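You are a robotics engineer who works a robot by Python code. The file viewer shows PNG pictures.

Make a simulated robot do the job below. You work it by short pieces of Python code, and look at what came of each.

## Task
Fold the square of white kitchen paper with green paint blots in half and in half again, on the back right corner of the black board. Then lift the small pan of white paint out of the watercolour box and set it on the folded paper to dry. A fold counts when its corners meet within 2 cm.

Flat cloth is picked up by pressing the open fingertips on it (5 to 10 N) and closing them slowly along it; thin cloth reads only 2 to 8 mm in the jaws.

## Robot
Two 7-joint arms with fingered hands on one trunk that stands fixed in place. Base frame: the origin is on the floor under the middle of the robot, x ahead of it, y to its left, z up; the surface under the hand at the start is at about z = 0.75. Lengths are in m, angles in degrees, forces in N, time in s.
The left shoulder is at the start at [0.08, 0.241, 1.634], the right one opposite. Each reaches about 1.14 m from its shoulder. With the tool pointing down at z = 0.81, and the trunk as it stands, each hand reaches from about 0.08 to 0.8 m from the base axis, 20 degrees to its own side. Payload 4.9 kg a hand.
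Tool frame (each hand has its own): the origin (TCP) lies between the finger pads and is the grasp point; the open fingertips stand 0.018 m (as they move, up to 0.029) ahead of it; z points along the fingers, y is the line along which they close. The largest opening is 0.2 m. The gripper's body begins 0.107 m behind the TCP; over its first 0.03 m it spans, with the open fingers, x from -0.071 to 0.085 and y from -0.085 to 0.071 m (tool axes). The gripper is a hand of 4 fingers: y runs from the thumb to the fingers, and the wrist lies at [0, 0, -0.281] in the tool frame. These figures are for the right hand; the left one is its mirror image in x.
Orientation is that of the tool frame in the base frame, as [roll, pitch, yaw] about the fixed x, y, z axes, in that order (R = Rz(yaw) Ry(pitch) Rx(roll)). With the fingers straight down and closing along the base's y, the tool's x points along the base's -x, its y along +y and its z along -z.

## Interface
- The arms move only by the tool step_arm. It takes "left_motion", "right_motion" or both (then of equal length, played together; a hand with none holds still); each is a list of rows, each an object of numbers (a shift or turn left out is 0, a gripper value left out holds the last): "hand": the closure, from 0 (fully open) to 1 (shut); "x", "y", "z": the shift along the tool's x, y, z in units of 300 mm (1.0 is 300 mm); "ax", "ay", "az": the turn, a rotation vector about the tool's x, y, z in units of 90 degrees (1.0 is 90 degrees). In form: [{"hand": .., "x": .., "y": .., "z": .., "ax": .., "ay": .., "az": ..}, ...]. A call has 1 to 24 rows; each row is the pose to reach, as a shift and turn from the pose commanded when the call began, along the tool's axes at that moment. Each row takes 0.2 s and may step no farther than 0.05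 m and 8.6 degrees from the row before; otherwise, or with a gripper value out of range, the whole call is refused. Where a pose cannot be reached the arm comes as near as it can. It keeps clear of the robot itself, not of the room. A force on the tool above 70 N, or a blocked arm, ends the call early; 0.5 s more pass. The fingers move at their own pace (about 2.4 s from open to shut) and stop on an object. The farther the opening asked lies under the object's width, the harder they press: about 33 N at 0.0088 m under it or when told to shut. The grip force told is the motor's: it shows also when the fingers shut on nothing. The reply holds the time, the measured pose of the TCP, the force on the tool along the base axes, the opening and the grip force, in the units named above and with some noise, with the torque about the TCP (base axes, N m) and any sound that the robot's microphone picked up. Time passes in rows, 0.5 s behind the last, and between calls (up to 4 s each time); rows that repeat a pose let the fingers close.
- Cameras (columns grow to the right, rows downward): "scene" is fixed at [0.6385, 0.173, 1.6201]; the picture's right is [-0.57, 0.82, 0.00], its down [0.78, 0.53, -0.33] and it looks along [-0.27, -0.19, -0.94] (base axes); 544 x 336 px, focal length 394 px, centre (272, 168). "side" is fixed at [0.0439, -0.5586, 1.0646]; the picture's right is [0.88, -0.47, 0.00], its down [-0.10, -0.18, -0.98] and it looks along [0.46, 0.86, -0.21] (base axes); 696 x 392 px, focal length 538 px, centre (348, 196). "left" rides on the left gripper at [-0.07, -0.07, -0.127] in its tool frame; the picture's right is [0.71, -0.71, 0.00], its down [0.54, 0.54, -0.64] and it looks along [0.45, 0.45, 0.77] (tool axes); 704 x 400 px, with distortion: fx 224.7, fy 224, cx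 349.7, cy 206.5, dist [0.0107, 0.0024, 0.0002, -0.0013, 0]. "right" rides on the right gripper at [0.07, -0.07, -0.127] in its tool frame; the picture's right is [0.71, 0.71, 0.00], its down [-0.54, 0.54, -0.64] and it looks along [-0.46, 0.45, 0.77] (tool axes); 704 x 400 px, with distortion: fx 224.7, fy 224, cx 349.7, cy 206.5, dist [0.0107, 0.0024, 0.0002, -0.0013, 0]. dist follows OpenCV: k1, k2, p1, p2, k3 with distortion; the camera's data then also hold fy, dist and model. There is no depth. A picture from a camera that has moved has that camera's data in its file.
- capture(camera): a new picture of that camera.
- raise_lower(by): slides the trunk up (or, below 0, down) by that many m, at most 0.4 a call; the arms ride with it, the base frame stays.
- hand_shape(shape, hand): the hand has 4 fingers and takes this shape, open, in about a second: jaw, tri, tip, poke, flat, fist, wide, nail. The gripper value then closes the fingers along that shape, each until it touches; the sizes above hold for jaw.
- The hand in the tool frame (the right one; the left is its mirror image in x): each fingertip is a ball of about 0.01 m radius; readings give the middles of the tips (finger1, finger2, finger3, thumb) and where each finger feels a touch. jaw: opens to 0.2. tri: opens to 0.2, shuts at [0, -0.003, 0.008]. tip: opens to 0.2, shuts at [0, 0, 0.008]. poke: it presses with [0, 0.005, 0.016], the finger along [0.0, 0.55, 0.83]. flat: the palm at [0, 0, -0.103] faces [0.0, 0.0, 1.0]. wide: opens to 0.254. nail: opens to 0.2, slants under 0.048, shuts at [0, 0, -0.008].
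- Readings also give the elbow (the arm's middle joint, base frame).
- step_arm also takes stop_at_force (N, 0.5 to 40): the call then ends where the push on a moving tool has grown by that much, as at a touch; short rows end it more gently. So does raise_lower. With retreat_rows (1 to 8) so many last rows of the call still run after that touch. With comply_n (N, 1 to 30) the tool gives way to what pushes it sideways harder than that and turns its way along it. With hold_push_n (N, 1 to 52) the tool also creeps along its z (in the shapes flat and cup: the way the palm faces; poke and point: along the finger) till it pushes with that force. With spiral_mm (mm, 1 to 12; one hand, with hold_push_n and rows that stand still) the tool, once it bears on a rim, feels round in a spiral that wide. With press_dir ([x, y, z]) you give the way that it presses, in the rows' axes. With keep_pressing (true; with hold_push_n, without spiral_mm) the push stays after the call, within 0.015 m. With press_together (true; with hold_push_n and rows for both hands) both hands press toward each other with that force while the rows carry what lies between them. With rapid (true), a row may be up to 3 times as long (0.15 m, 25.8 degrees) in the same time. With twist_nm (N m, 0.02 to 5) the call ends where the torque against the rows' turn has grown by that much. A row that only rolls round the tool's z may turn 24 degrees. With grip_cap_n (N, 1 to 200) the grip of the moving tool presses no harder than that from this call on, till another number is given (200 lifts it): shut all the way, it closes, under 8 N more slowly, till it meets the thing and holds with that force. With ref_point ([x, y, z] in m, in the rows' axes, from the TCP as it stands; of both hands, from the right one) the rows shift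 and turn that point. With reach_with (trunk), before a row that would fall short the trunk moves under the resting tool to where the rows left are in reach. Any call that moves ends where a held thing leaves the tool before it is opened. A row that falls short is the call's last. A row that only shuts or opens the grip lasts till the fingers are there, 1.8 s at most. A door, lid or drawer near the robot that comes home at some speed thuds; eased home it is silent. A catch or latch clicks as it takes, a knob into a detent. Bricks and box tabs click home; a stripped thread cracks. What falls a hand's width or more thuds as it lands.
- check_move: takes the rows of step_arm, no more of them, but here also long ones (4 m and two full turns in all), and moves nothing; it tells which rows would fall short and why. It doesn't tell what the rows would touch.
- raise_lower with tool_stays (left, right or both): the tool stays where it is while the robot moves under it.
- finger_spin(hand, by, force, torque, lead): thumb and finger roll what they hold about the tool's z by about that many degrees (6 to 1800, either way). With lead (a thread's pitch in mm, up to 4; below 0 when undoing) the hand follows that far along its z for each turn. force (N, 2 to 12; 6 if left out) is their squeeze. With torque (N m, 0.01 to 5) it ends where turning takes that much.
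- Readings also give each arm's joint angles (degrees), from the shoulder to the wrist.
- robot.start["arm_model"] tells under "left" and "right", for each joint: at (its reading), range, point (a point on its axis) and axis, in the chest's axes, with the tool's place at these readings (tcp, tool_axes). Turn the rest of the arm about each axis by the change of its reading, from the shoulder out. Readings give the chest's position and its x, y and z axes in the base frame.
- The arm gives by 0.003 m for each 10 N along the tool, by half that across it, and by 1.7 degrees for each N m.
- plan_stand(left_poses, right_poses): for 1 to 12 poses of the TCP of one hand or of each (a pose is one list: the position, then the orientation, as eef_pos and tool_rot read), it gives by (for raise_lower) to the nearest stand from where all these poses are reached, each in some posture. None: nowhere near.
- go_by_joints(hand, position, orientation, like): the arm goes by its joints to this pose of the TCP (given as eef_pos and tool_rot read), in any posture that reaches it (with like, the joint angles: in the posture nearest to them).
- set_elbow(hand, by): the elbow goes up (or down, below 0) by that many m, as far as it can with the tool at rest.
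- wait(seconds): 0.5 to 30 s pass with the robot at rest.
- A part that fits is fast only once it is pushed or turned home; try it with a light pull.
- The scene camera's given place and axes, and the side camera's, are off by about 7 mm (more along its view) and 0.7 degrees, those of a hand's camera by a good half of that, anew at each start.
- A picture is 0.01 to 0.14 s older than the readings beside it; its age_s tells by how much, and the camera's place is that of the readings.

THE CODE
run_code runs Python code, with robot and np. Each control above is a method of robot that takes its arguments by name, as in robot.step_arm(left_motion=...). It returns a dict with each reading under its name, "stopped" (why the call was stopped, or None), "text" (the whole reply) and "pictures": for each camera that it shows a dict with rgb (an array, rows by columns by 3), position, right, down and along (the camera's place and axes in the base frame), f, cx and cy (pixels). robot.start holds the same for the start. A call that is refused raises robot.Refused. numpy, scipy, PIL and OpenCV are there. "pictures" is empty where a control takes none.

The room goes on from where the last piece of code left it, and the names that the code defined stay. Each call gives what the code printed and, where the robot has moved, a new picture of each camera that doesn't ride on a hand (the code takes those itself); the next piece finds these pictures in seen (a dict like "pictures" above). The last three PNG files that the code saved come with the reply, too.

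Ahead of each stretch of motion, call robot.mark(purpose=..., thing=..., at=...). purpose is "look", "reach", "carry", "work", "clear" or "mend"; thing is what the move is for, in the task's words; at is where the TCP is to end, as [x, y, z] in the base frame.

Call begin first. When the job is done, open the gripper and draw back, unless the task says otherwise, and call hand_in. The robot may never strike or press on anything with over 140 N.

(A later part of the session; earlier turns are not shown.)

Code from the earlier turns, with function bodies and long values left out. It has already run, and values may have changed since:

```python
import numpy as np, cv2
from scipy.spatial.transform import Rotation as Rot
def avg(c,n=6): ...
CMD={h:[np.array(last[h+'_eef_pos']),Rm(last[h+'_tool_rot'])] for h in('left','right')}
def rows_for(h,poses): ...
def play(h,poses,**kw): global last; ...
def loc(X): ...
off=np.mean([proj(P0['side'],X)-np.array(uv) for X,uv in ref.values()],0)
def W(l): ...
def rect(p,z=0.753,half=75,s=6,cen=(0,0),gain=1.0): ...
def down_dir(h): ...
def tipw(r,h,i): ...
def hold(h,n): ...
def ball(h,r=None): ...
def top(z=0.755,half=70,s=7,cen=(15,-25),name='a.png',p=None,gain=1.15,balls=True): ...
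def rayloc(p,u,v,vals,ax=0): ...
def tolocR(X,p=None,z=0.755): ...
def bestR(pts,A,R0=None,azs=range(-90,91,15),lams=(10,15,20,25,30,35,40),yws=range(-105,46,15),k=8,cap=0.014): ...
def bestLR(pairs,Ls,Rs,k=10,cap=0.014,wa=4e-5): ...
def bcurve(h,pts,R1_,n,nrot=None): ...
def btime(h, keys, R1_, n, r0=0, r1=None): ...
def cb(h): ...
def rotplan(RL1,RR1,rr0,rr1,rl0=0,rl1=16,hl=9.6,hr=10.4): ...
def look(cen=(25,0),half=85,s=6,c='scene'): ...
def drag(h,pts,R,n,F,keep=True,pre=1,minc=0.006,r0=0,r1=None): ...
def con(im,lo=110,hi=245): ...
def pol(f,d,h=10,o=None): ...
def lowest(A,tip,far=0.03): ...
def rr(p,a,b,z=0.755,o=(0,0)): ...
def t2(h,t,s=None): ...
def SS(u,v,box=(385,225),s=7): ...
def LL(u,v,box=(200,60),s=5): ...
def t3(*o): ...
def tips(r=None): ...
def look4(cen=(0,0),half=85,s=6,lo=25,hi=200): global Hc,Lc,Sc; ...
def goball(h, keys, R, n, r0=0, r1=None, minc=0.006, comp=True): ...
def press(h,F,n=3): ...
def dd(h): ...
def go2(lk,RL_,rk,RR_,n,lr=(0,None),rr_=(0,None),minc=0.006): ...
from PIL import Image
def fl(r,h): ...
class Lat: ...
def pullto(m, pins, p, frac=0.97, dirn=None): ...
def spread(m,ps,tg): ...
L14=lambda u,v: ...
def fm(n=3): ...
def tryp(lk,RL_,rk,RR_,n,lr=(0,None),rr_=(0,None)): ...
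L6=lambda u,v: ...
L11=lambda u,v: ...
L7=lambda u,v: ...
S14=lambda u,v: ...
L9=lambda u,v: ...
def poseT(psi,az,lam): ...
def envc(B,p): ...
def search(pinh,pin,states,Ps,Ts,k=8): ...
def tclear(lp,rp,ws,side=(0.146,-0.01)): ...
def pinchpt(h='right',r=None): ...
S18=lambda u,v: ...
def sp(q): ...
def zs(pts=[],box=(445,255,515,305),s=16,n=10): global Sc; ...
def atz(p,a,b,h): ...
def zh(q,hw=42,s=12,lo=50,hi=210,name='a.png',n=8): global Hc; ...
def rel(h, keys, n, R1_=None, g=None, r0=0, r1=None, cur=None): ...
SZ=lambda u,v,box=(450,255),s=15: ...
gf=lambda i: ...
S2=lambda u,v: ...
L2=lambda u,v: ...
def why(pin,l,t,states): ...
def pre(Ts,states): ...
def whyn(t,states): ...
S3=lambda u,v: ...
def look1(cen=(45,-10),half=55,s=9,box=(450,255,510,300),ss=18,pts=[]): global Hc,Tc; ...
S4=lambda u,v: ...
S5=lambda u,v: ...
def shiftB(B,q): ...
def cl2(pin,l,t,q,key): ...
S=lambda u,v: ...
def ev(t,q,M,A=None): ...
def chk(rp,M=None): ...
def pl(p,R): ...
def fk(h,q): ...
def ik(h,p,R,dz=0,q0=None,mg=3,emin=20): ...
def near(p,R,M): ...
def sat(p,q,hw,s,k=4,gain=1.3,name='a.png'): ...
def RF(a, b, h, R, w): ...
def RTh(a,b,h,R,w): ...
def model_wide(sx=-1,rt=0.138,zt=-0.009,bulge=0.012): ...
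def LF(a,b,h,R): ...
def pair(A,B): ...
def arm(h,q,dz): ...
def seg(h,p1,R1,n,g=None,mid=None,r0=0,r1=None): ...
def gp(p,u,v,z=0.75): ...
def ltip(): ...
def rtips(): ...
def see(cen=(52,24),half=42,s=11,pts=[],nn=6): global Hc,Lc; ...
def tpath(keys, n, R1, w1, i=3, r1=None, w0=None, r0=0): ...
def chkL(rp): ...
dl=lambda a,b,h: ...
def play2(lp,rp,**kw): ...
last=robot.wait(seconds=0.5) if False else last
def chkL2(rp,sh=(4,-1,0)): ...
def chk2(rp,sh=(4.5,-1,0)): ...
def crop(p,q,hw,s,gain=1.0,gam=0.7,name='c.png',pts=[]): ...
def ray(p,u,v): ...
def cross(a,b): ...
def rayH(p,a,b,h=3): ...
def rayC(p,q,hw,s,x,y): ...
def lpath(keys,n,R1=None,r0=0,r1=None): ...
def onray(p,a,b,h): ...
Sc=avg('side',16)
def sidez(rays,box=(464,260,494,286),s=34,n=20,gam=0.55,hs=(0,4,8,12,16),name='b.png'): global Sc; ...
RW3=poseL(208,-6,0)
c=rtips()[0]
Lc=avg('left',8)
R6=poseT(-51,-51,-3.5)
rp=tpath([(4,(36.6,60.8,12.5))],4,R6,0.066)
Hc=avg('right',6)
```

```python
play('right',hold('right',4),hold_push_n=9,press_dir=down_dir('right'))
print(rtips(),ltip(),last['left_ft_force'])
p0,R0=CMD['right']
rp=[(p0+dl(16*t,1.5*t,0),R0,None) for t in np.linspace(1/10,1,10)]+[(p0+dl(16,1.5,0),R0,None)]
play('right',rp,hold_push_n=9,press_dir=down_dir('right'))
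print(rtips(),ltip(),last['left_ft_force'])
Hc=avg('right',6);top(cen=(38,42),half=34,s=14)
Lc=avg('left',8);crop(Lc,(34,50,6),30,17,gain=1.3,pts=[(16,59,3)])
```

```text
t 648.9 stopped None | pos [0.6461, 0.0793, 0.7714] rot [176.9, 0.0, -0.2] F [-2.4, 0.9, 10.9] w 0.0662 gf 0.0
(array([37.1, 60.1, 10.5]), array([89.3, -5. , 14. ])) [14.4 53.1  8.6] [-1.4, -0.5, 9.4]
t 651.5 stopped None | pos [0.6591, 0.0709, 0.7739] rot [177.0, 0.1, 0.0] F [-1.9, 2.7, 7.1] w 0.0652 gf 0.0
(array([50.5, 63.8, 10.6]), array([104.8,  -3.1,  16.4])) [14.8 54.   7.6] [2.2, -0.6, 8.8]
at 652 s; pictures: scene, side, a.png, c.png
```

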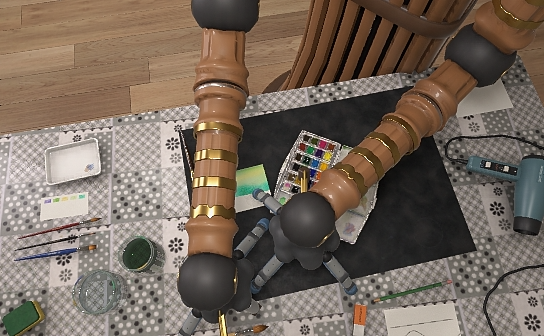

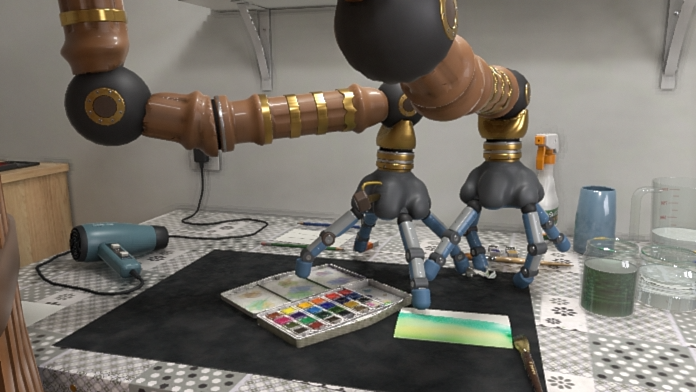

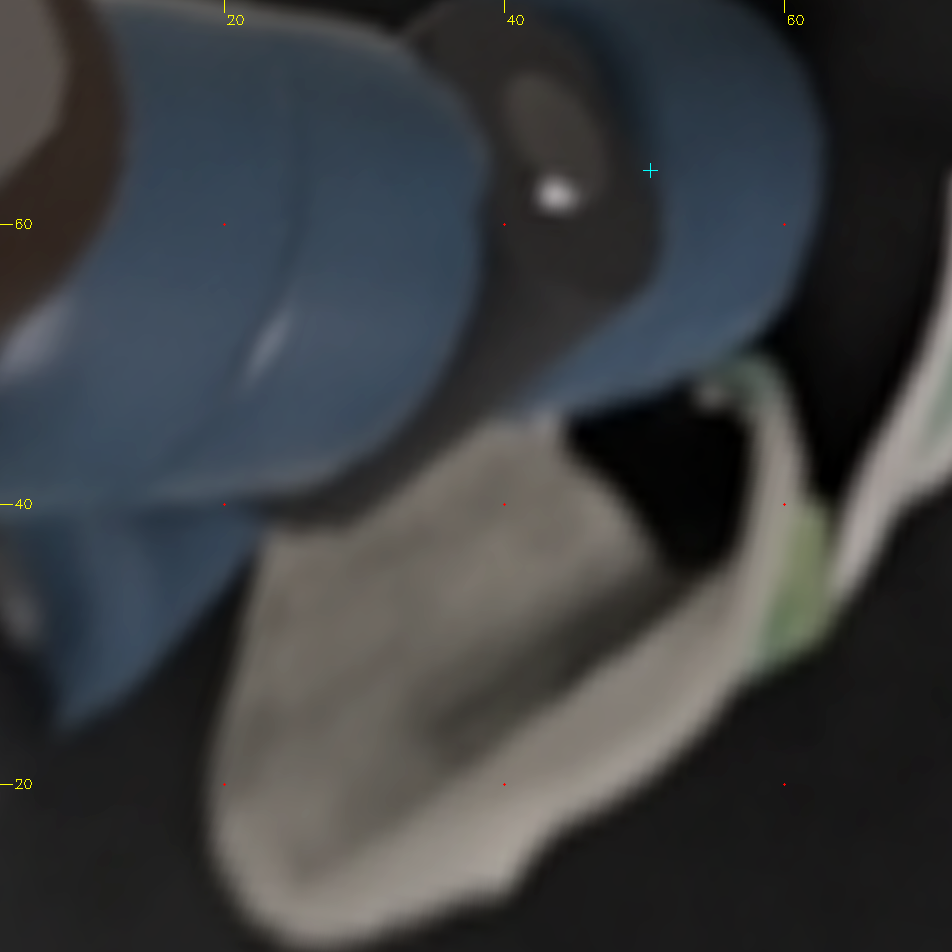

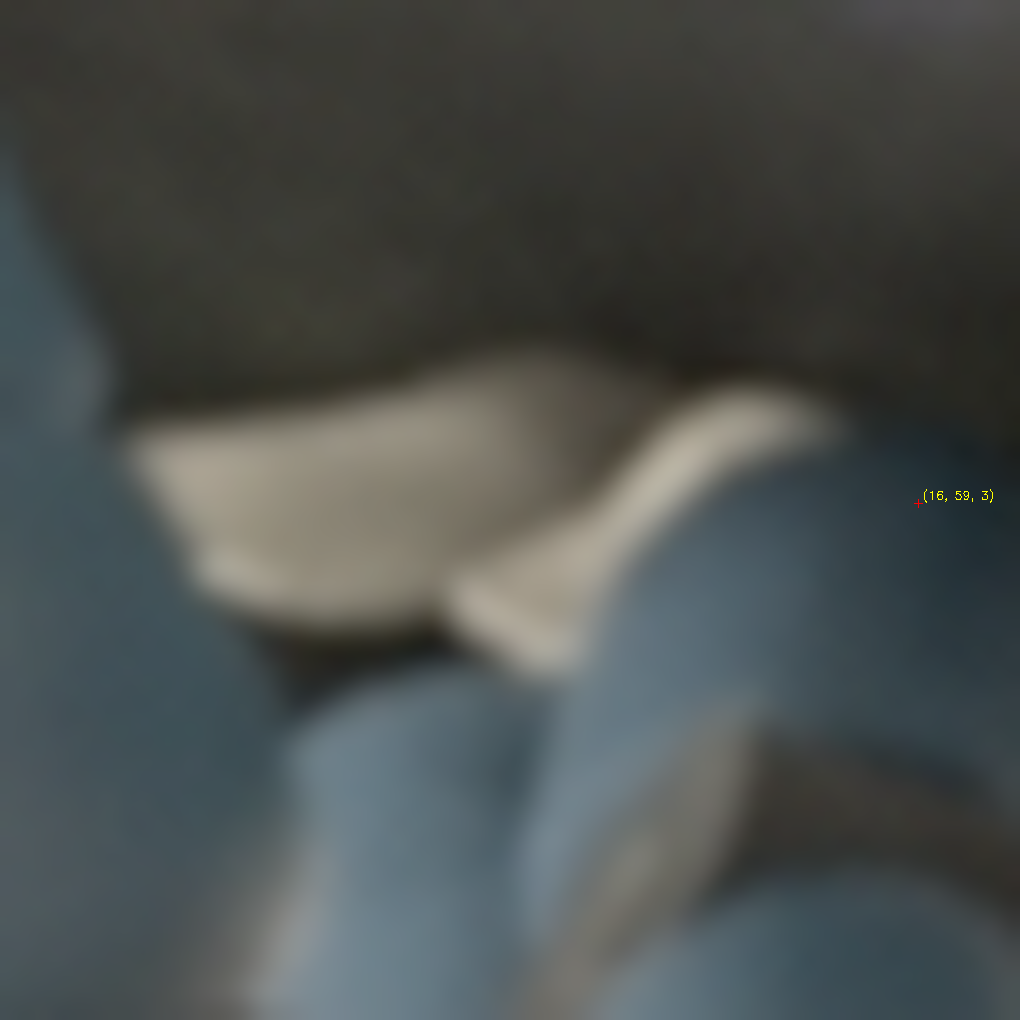

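```python
c=rtips()[0]
rp=tpath([(1,(c[0]-1,c[1],17)),(2,(c[0],c[1],32)),(4,(62,52,50)),(7,(84,22,52))],7,poseT(-25,-25,-3.5),0.04,r0=2)
print(chk2(rp,(4,-0.5,0)))
play('right',rp)
print(rtips(),ltip(),last['left_ft_force'])
Hc=avg('right',6);top(cen=(44,40),half=36,s=13)
Lc=avg('left',8);crop(Lc,(40,44,6),32,16,gain=1.1,pts=[(16,59,3)])
zs([],box=(450,250,510,295),s=17,n=6)
```

```text
[(12, 58), (15, 58), (18, 54), (24, 48), (31, 43), (37, 37), (46, 29)]
t 653.5 stopped None | pos [0.6719, 0.0325, 0.8114] rot [175.7, 0.5, 25.2] F [-0.3, 0.7, -0.5] w 0.0422 gf 4.4
(array([88.8, 19.9, 51.3]), array([135.7,  -1.7,  55.4])) [14.9 54.2  7.9] [1.8, -1.3, 9.3]
at 654 s; pictures: scene, side, a.png, c.png, b.png
```

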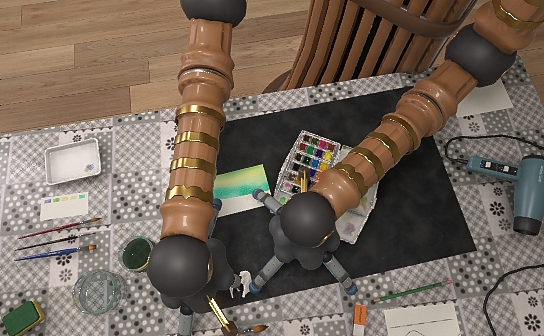

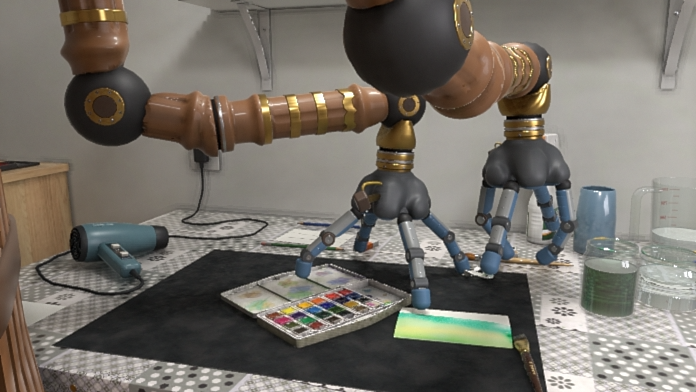

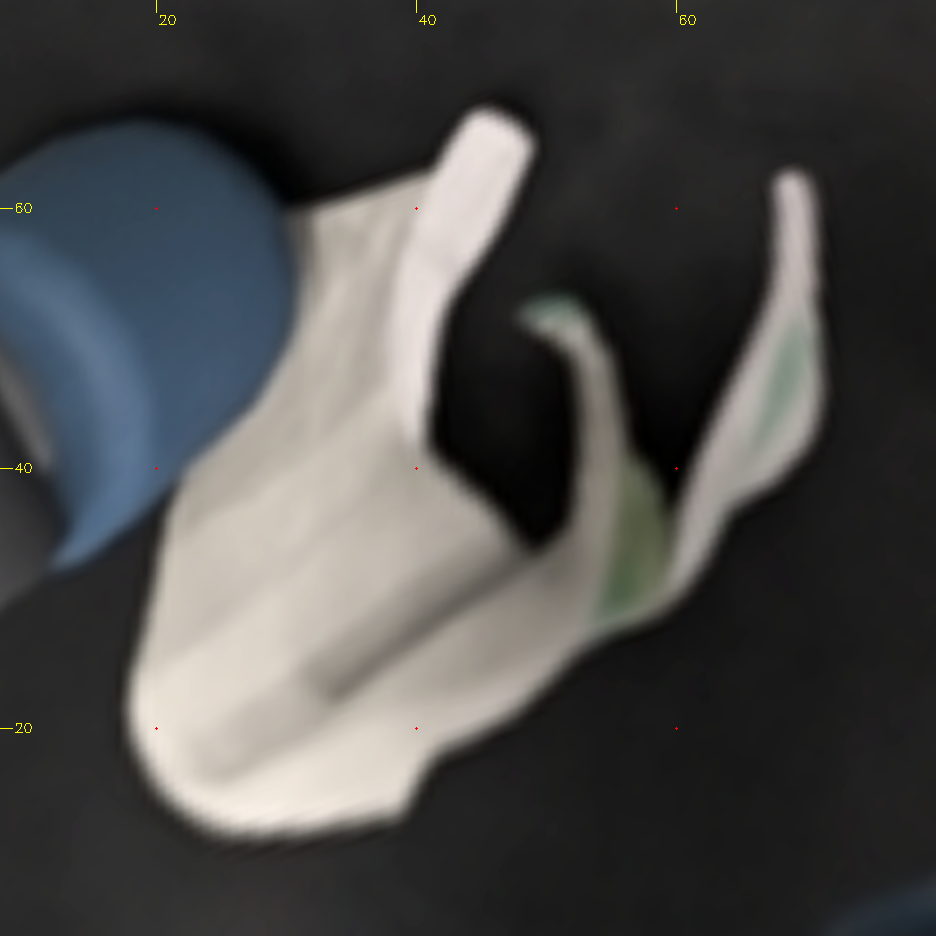

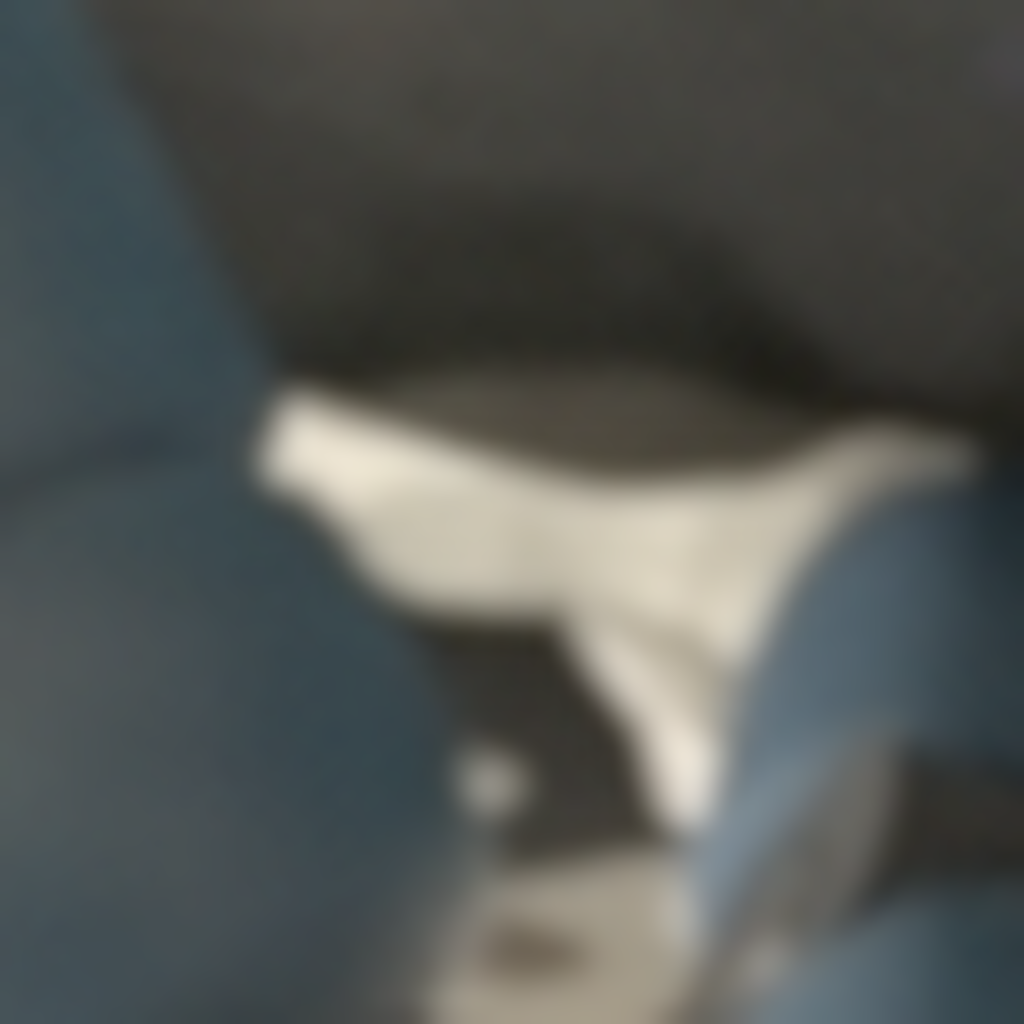

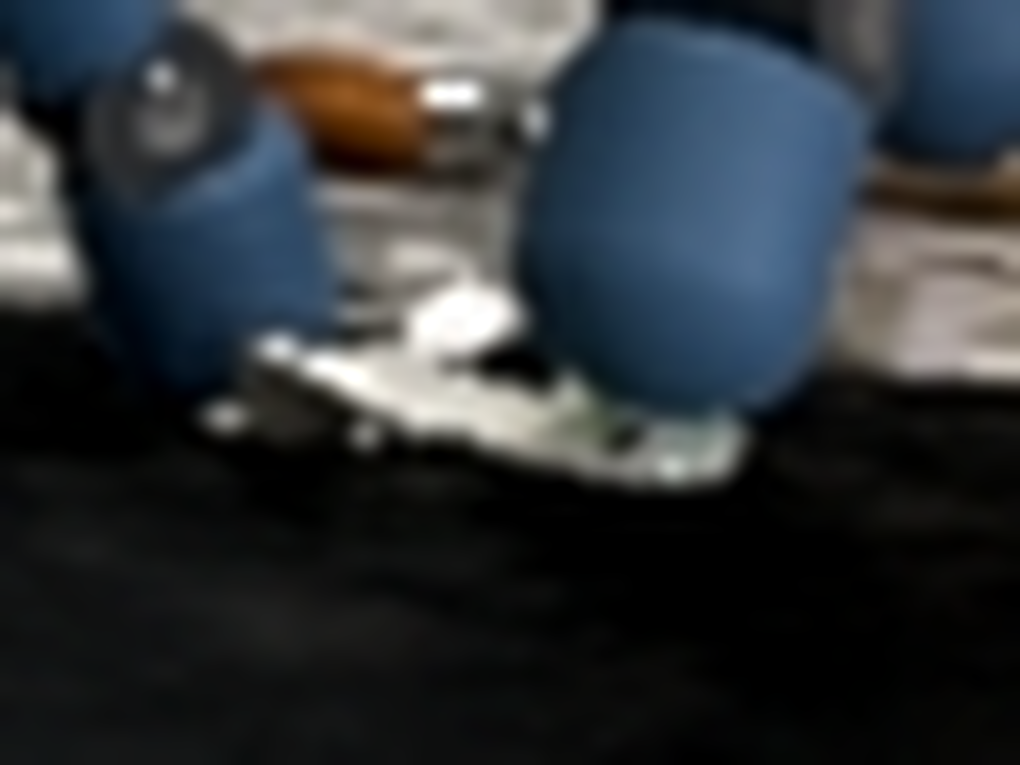

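```python
p0,R0=CMD['left'];ct=loc(p0+R0@np.array([0,0.137,-0.009]));print(ct)
rp=lpath([(2,(14,53.5,9)),(4,(14.3,53.8,18)),(6,(9,46,32)),(9,(4,24,36))],9,RW3)
robot.mark(purpose='clear',thing='kitchen paper',at=[float(x) for x in rp[-1][0]])
play('left',rp)
print(ltip(),[np.round(loc(tipw(last,'left',i))) for i in range(4)])
Hc=avg('right',8);top(cen=(44,40),half=36,s=13)
Lc=avg('left',8);crop(Lc,(40,44,6),32,16,gain=1.1,pts=[(16,59,3)])
zs([],box=(450,250,510,295),s=17,n=6)
```

```text
[12.  52.3  0.5]
t 655.9 stopped None | pos [0.4632, 0.1414, 0.7936] rot [-173.5, -0.2, 78.7] F [0.5, -0.4, 1.2] w 0.2531 gf 0.0
[ 2.7 26.3 35. ] [array([ -54., -160.,   50.]), array([ 3., 26., 35.]), array([-183.,   83.,   51.]), array([-237., -102.,   69.])]
at 656 s; pictures: scene, side, a.png, c.png, b.png
```

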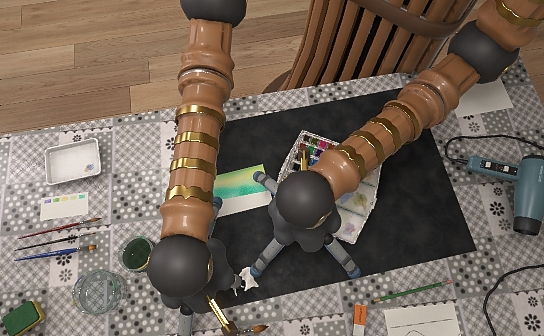

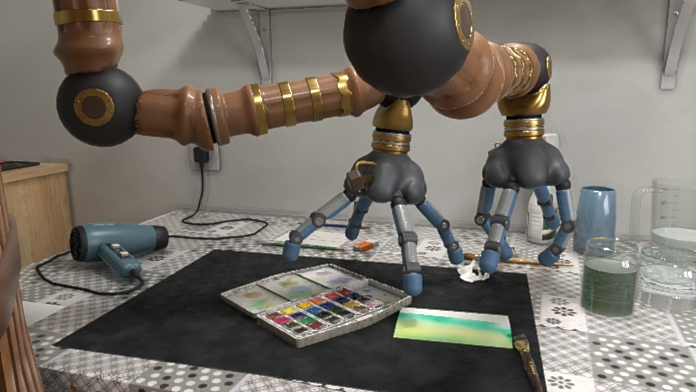

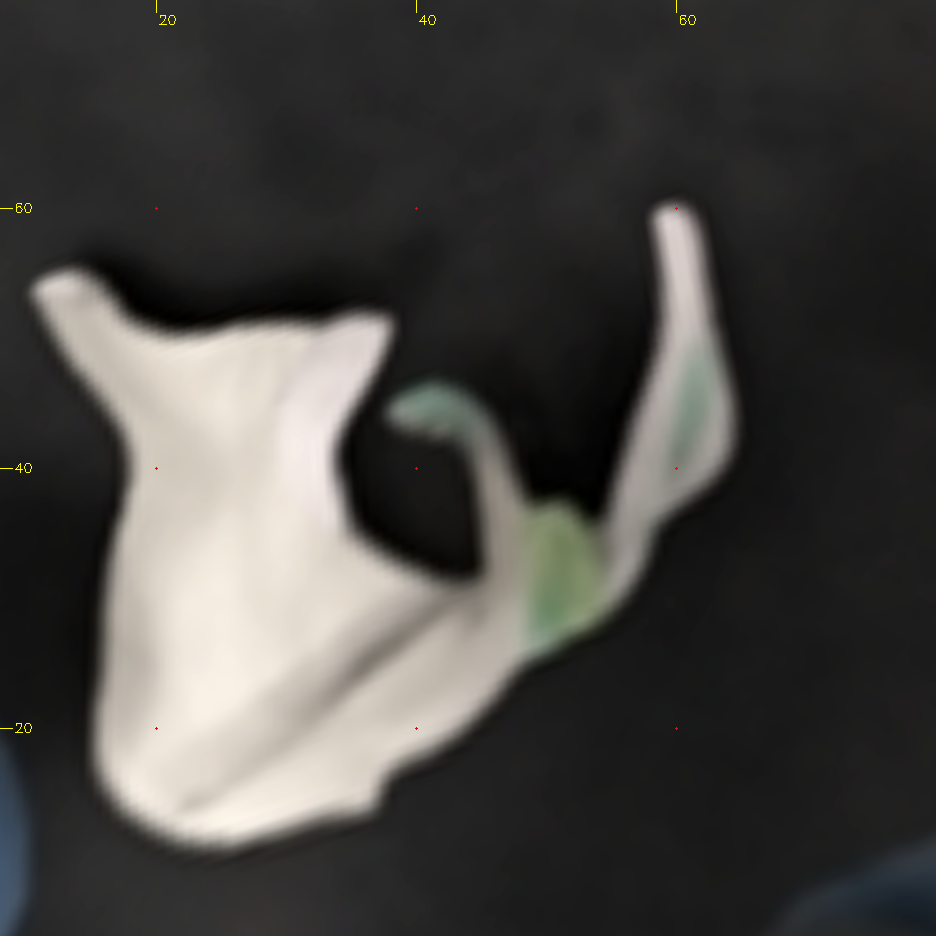

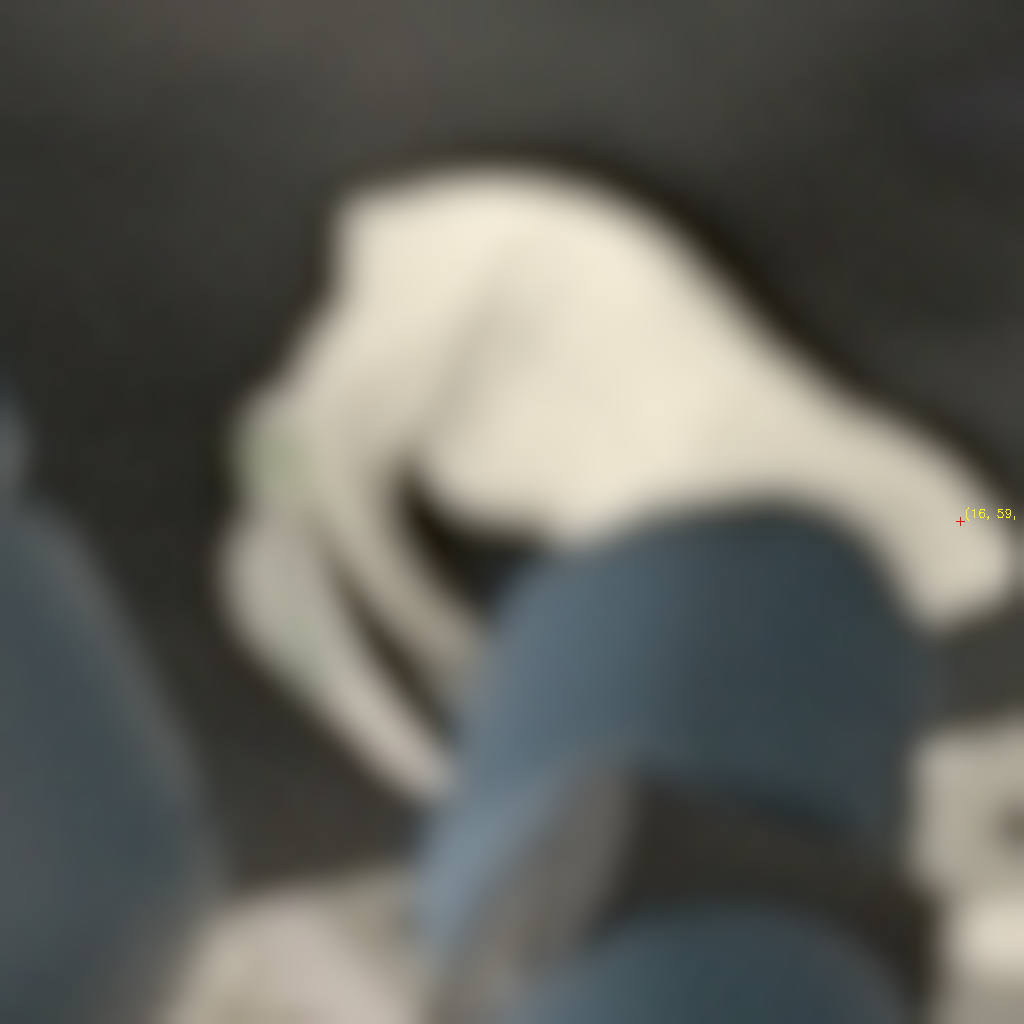

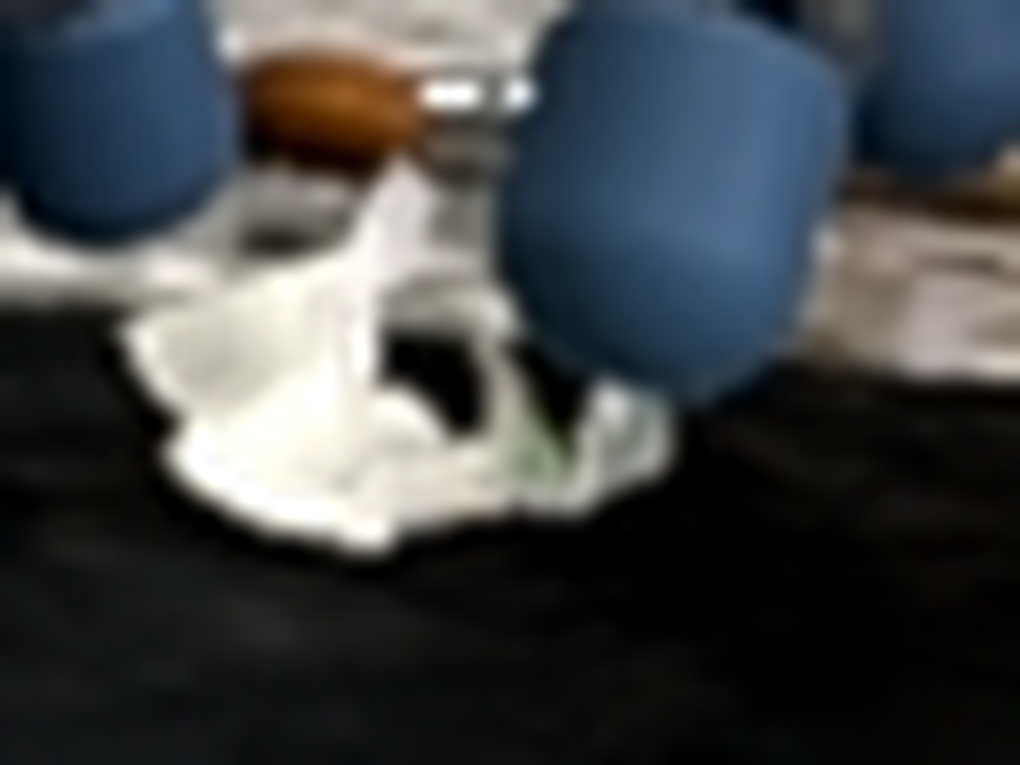

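```python
H_f=Hc;L_f=Lc
R7=poseT(0,0,-3.5)
rp=tpath([(4,(92,65,50)),(8,(85,105,42))],8,R7,0.04)
print(chk2(rp,(4,-0.5,0)),[np.round(loc(q[0]+q[1]@np.array([s*0.146,0,-0.012]))) for q in rp[-1:] for s in (1,-1)])
r=robot.check_move(right_motion=rows_for('right',rp));print(r['text'][:200])
if 'every row' in r['text']:
    robot.mark(purpose='look',thing='kitchen paper',at=[float(x) for x in rp[-1][0]])
    play('right',rp)
    Hc=avg('right',16);top(cen=(38,36),half=36,s=13,gain=1.3);print(np.round(loc(np.array(Hc['position']))))
    im=rect(Hc,0.755,20,24,(30,42),1.0).astype(np.float32)
    Image.fromarray((np.clip(im/255*1.2,0,1)**0.6*255).astype(np.uint8)).save('c.png')
    zs([],box=(450,250,510,295),s=17,n=10)
```

```text
[(49, 36), (53, 46), (57, 58), (62, 70), (66, 68), (70, 62), (74, 57), (79, 55)] [array([112., 250.,  68.]), array([112., -42.,  68.])]
every row is in reach
right fingertips at the last pose, as now bent (base frame): [[0.826, 0.215, 0.815], [0.757, 0.084, 0.797], [0.64, -0.009, 0.818], [0.711, 0.122, 0.793]]
t 658.0 stopped None | pos [0.7337, 0.1034, 0.8036] rot [175.8, 0.5, 50.3] F [-0.8, 0.0, -0.5] w 0.0396 gf 0.0
[ 38. 174. 170.]
at 658 s; pictures: scene, side, a.png, c.png, b.png
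```

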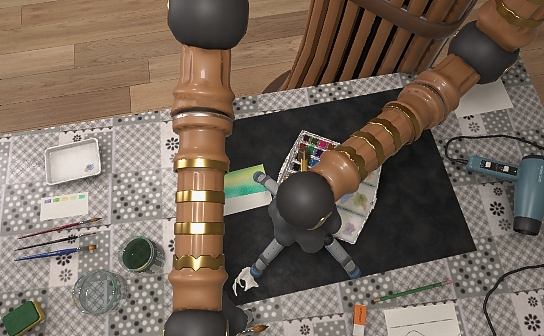

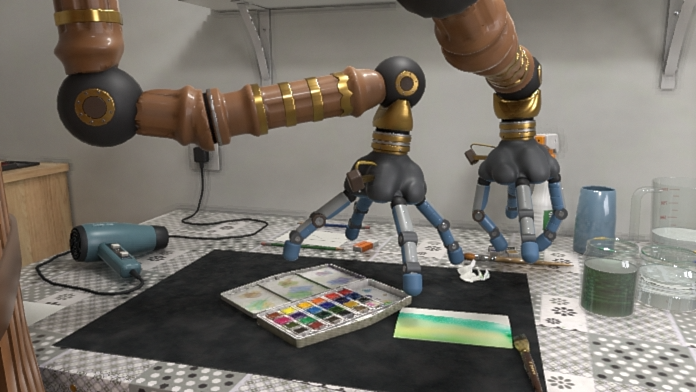

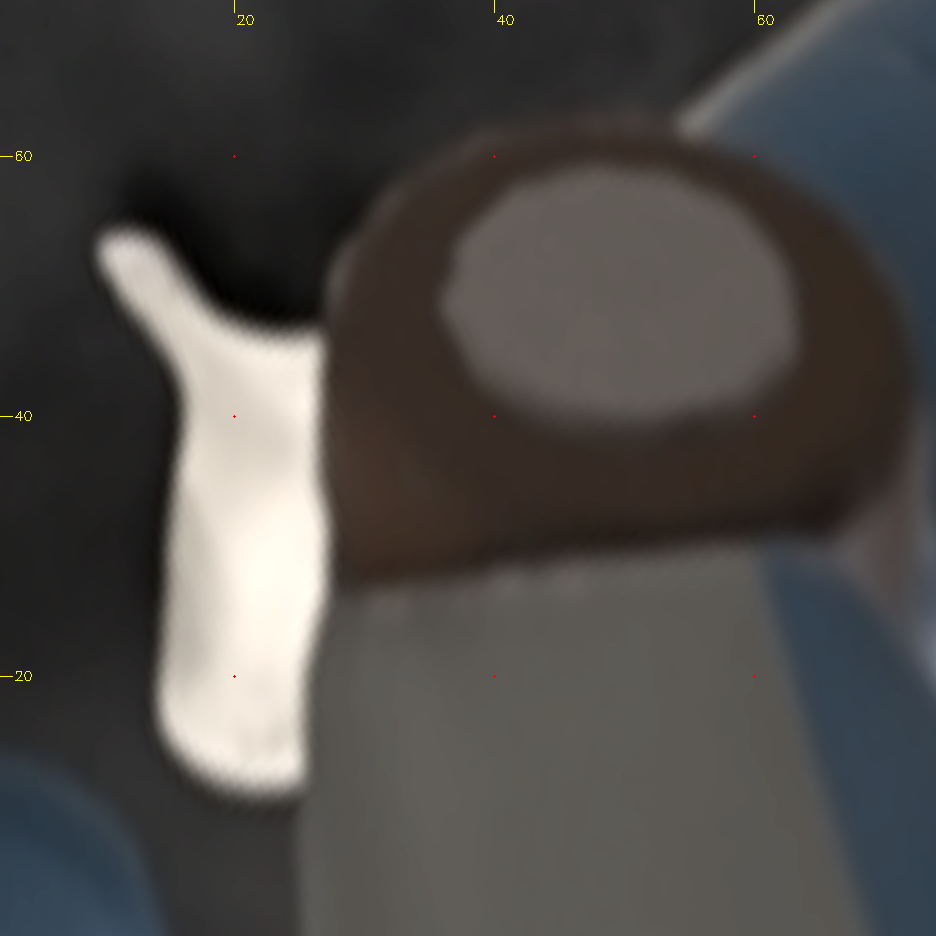

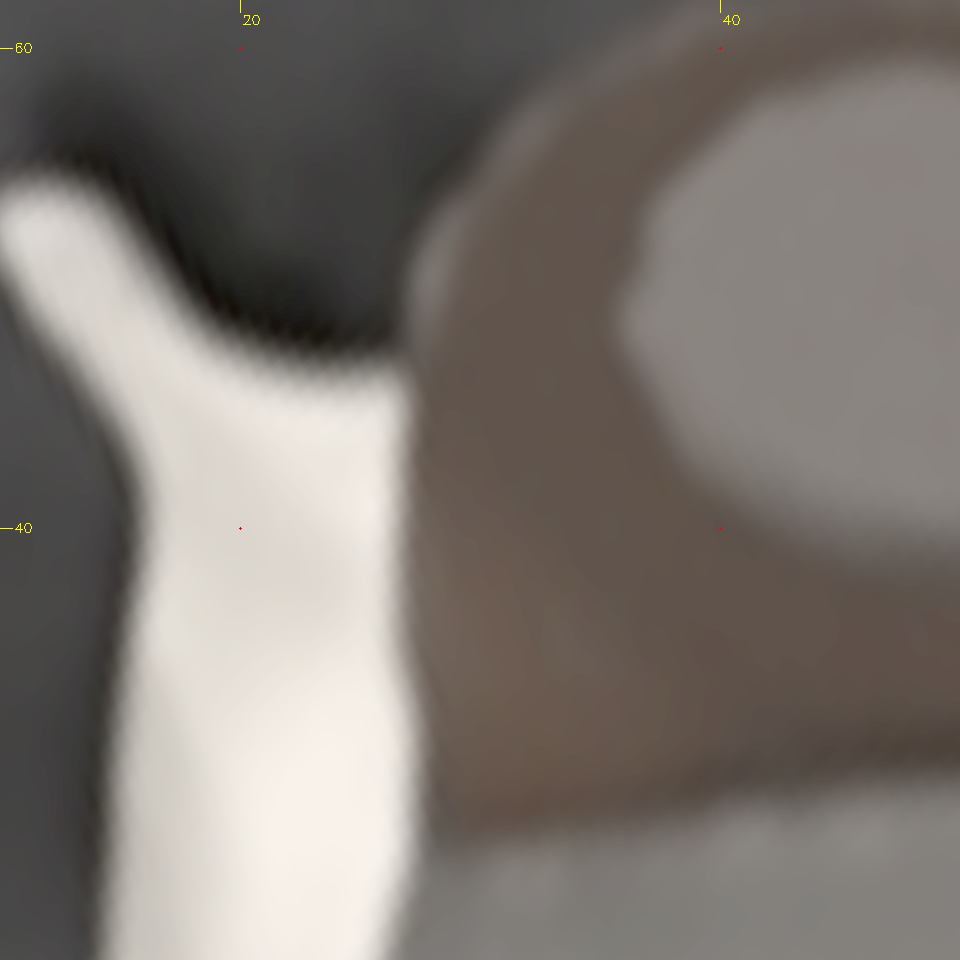

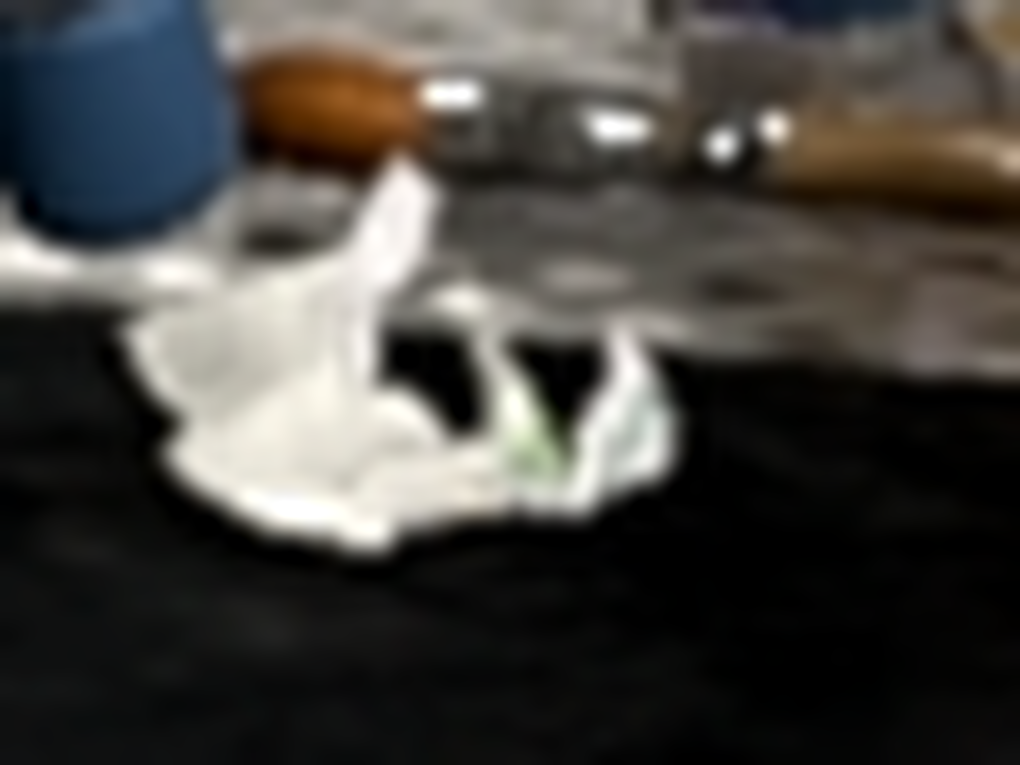

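```python
p0,R0=CMD['right']
play('right',[(p0+dl(4*t,0,0),R0,0.98) for t in (0.5,1,1,1)])
Hc=avg('right',16);top(cen=(38,36),half=36,s=13,gain=1.2);print(np.round(loc(np.array(Hc['position']))))
im=rect(Hc,0.755,20,24,(30,42),1.0).astype(np.float32)
Image.fromarray((np.clip(im/255*1.1,0,1)**0.6*255).astype(np.uint8)).save('c.png')
```

```text
t 659.2 stopped None | pos [0.738, 0.1009, 0.8032] rot [175.7, 0.5, 50.2] F [0.2, -0.1, -0.1] w 0.0066 gf 0.1
[ 42. 174. 172.]
at 659 s; pictures: scene, side, a.png, c.png
```

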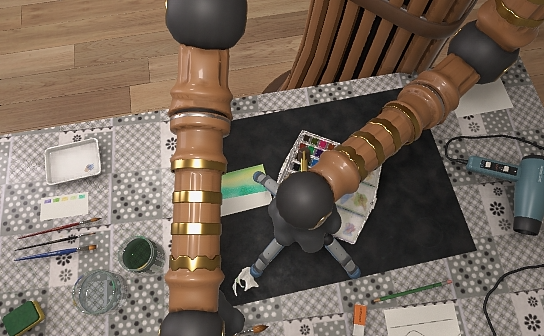

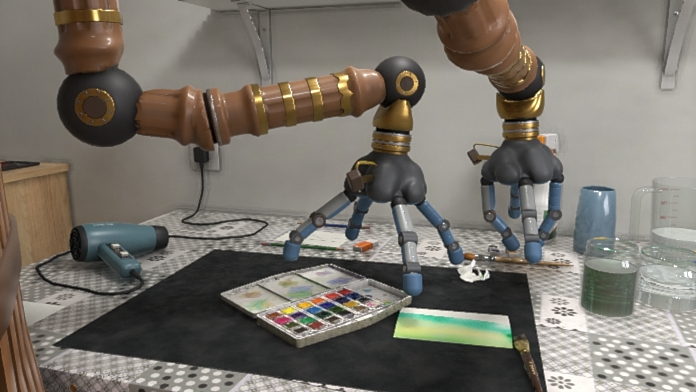

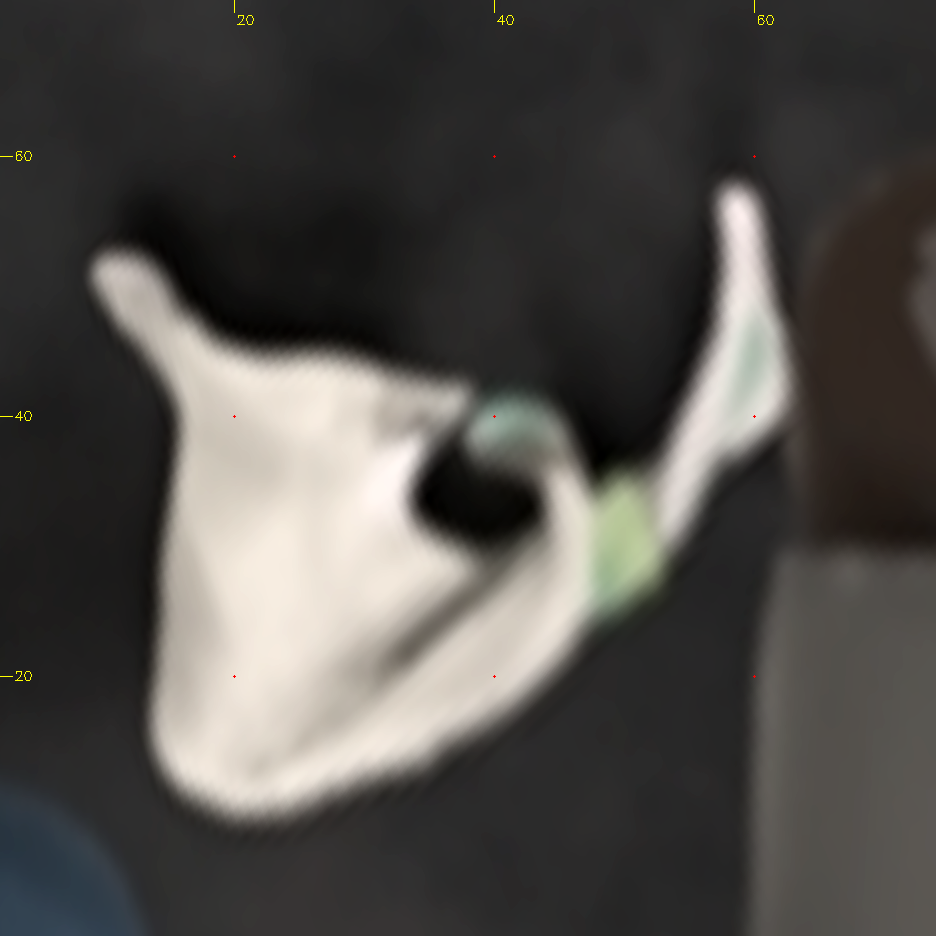

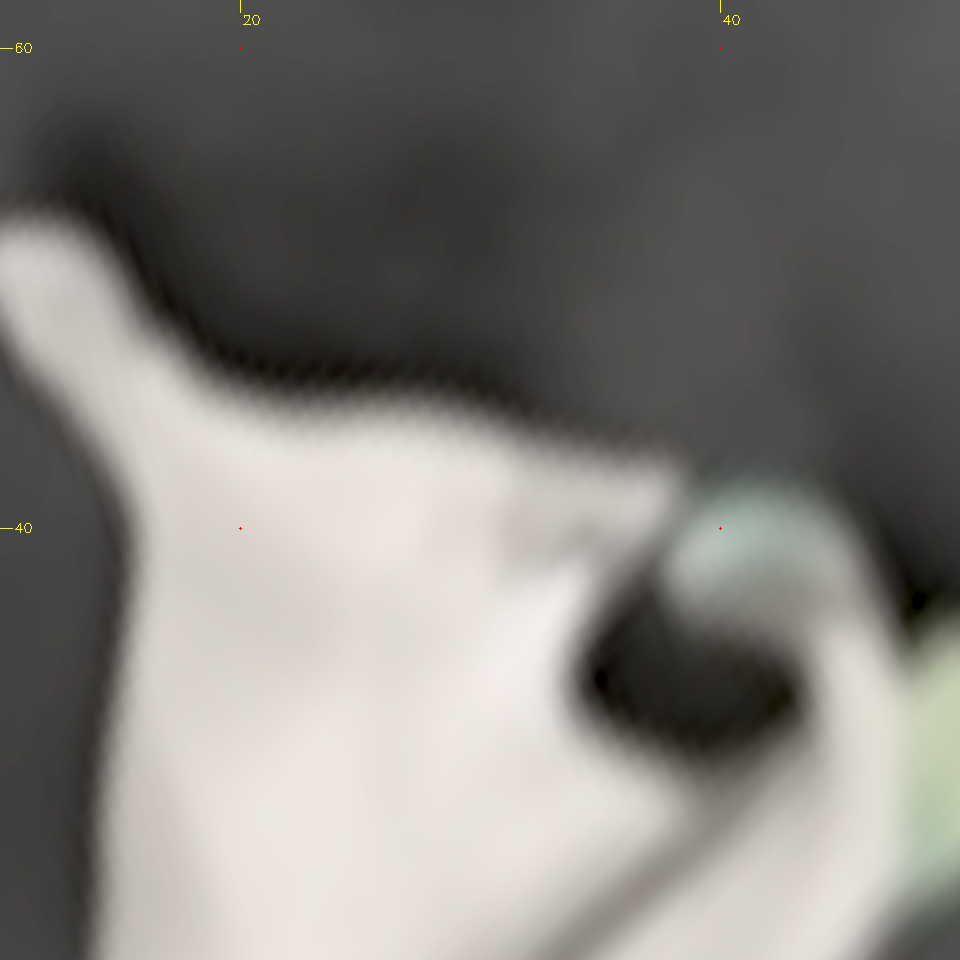

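```python
H_g=Hc
print(np.round(loc(np.array(H_f['position']))))
for n,a,b in [('A right',(38,51.3),(38,42.3)),('v1',(11,53.5),(9.5,51)),('Ctip',(37.8,44.3),(37.8,38.5)),('Cteal',(41.5,46.3),(41.5,41.8)),('D',(60,60.3),(58.6,58)),('backmid',(22,50.3),(22,44.5)),('neck',(33.7,41),(33.8,33.5)),('O',(23,11),(21,9)),('green top',(51,37.3),(50.5,36)),('M1',(49.5,25.5),(48,24))]:
    print(n,cross(rayH(H_f,*a),rayH(H_g,*b)))
def sidept(x,y,hs=(0,2,5,10),x0=450,y0=250,s=17):
    u,v=np.array([x0+x/s-0.5,y0+y/s-0.5])+off
    return [np.round(loc(gp(Sc,u,v,0.752+h/1000))).tolist() for h in hs]
print(sidept(365,435),sidept(225,415))
print('A',cross(rayH(H_f,37,51.3),ray(Sc,*(np.array([450+405/17-0.5,250+165/17-0.5])+off))))
```

```text
[ 74. 106. 179.]
A right (array([41.1, 56.1, 18.5]), array([38.4, 55.1, 19.4]))
v1 (array([12. , 54.3,  5.8]), array([10.2, 53.7,  6.7]))
Ctip (array([39.9, 47.9, 13.2]), array([38.1, 47.2, 13.8]))
Cteal (array([43., 49., 11.]), array([41.5, 48.4, 11.5]))
D (array([60.2, 61.1,  5.9]), array([58.3, 60.3,  6.3]))
backmid (array([25. , 53.5, 13.2]), array([23.3, 52.9, 13.9]))
neck (array([36.6, 45.8, 16. ]), array([34.5, 45. , 16.8]))
O (array([23.2, 11.4,  3.7]), array([21.2, 10.7,  4.7]))
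green top (array([51.2, 38. ,  4.8]), array([50.4, 37.6,  5. ]))
M1 (array([49.6, 25.9,  3.9]), array([48. , 25.2,  4.4]))
[[33.0, 44.0, 0.0], [32.0, 39.0, 2.0], [32.0, 30.0, 5.0], [32.0, 16.0, 10.0]] [[19.0, 48.0, 0.0], [19.0, 42.0, 2.0], [19.0, 33.0, 5.0], [18.0, 19.0, 10.0]]
A (array([41.2, 57.5, 23. ]), array([35.7, 58. , 24. ]))
at 659 s; pictures: none, as the robot has not moved
```

```python
def camof(q): return np.round(loc(q[0]+q[1]@np.array([0.07,-0.07,-0.127])))
def rpath(keys,n,R1,g=None,r0=0,r1=None):
    from scipy.interpolate import PchipInterpolator as PI
    p0,R0=CMD['right'];r1=r1 or n
    f=PI([0]+[k[0] for k in keys],np.array([p0]+[W(k[1]) for k in keys]));rv=Rot.from_matrix(R1@R0.T).as_rotvec();out=[]
    for j in range(1,n+1):
        t=np.clip((j-r0)/(r1-r0),0,1);t=0.7*t+0.3*(3*t*t-2*t**3)
        out.append((f(min(j,keys[-1][0])),Rot.from_rotvec(rv*t).as_matrix()@R0,g))
    return out
for psi,lam,T_ in [(-75,22,(85,15,80)),(-90,22,(75,30,80)),(-90,28,(65,40,90))]:
    R8=poseT(psi,0,lam)
    rp=rpath([(6,(95,65,75)),(14,T_)],14,R8)
    q=rp[-1];print(psi,lam,camof(q),chk2(rp,(4,-0.5,0))[::3]+chk2(rp[-1:]),[np.round(loc(q[0]+q[1]@np.array([s*0.146,0,-0.012]))) for s in (1,-1)])
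    print(robot.check_move(right_motion=rows_for('right',rp))['text'][:160])
```

```text
-75 22 [178. 101. 179.] [(86, 65), (69, 99), (46, 79), (20, 66), (-2, 62), (-8, 56)] [array([220.,  53.,  38.]), array([-41., -23., 144.])]
every row is in reach
right fingertips at the last pose, as now bent (base frame): [[0.784, -0.006, 0.789], [0.648, 0.043, 0.819], [0.535, 0.105, 0.893], [0.659
-90 22 [187. 100. 172.] [(87, 66), (62, 96), (27, 80), (-14, 76), (2, 57), (9, 43)] [array([215.,  30.,  36.]), array([-56.,  30., 146.])]
every row is in reach
right fingertips at the last pose, as now bent (base frame): [[0.766, -0.02, 0.787], [0.647, 0.062, 0.82], [0.557, 0.155, 0.894], [0.664, 
-90 28 [186. 110. 169.] [(87, 66), (66, 94), (27, 81), (-14, 82), (5, 68), (16, 54)] [array([200.,  40.,  32.]), array([-58.,  40., 169.])]
every row is in reach
right fingertips at the last pose, as now bent (base frame): [[0.76, -0.002, 0.782], [0.645, 0.077, 0.831], [0.562, 0.164, 0.917], [0.662,
at 659 s; pictures: scene, side
```

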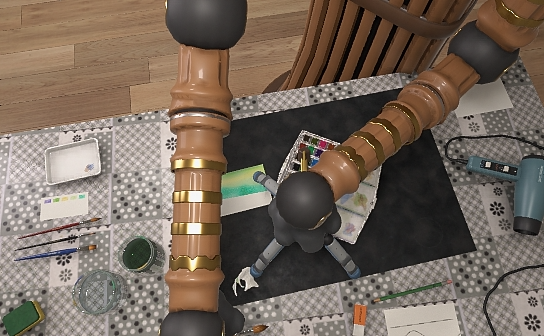

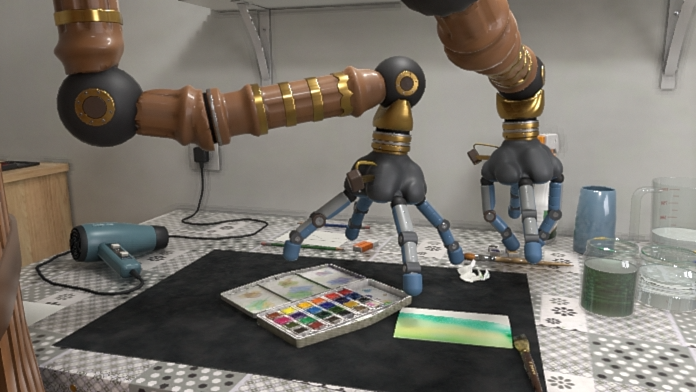

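```python
best=[]
tg=np.array([33,45,5.])
for psi in (-40,-55,-70):
  for az in (0,30,60):
    for lam in (20,30):
      R8=poseT(psi,az,lam)
      for a in (90,110,130):
        for b in (0,25,50,75):
          o=[loc(W((a,b,0))+R8@np.array([s*0.146,0,-0.012]))[2] for s in (1,-1)];h=max(35,32-min(o))
          q=(W((a,b,h)),R8,None);cam=camof(q);d=cam-tg;el=np.degrees(np.arctan2(d[2],np.hypot(*d[:2])));azc=np.degrees(np.arctan2(d[1],d[0]))
          if el>44 or azc>48: continue
          c=chk2([q])[0]
          if min(c)>=15: best.append((round(el),round(azc),round(np.linalg.norm(d)),psi,az,lam,(a,b,round(h)),c))
best.sort(key=lambda x:x[0]+x[2]/8)
for b in best[:12]:print(b)
```

```text
(30, 45, 267, -70, 60, 30, (130, 75, 78), (33, 89))
(32, 40, 252, -70, 60, 30, (130, 50, 78), (21, 68))
(34, 35, 239, -70, 60, 30, (130, 25, 78), (20, 48))
(36, 28, 229, -70, 60, 30, (130, 0, 78), (31, 34))
(38, 31, 215, -70, 60, 30, (110, 0, 78), (15, 50))
(39, 26, 225, -70, 60, 20, (130, 0, 59), (29, 27))
(36, 46, 250, -55, 60, 30, (130, 50, 88), (45, 69))
(38, 41, 236, -55, 60, 30, (130, 25, 88), (49, 49))
(38, 45, 241, -55, 60, 20, (130, 50, 66), (28, 60))
(40, 45, 225, -55, 60, 30, (110, 25, 88), (31, 61))
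(42, 29, 211, -70, 60, 20, (110, 0, 59), (19, 44))
(35, 39, 271, -70, 30, 20, (130, 75, 70), (18, 71))
at 659 s; pictures: none, as the robot has not moved
```

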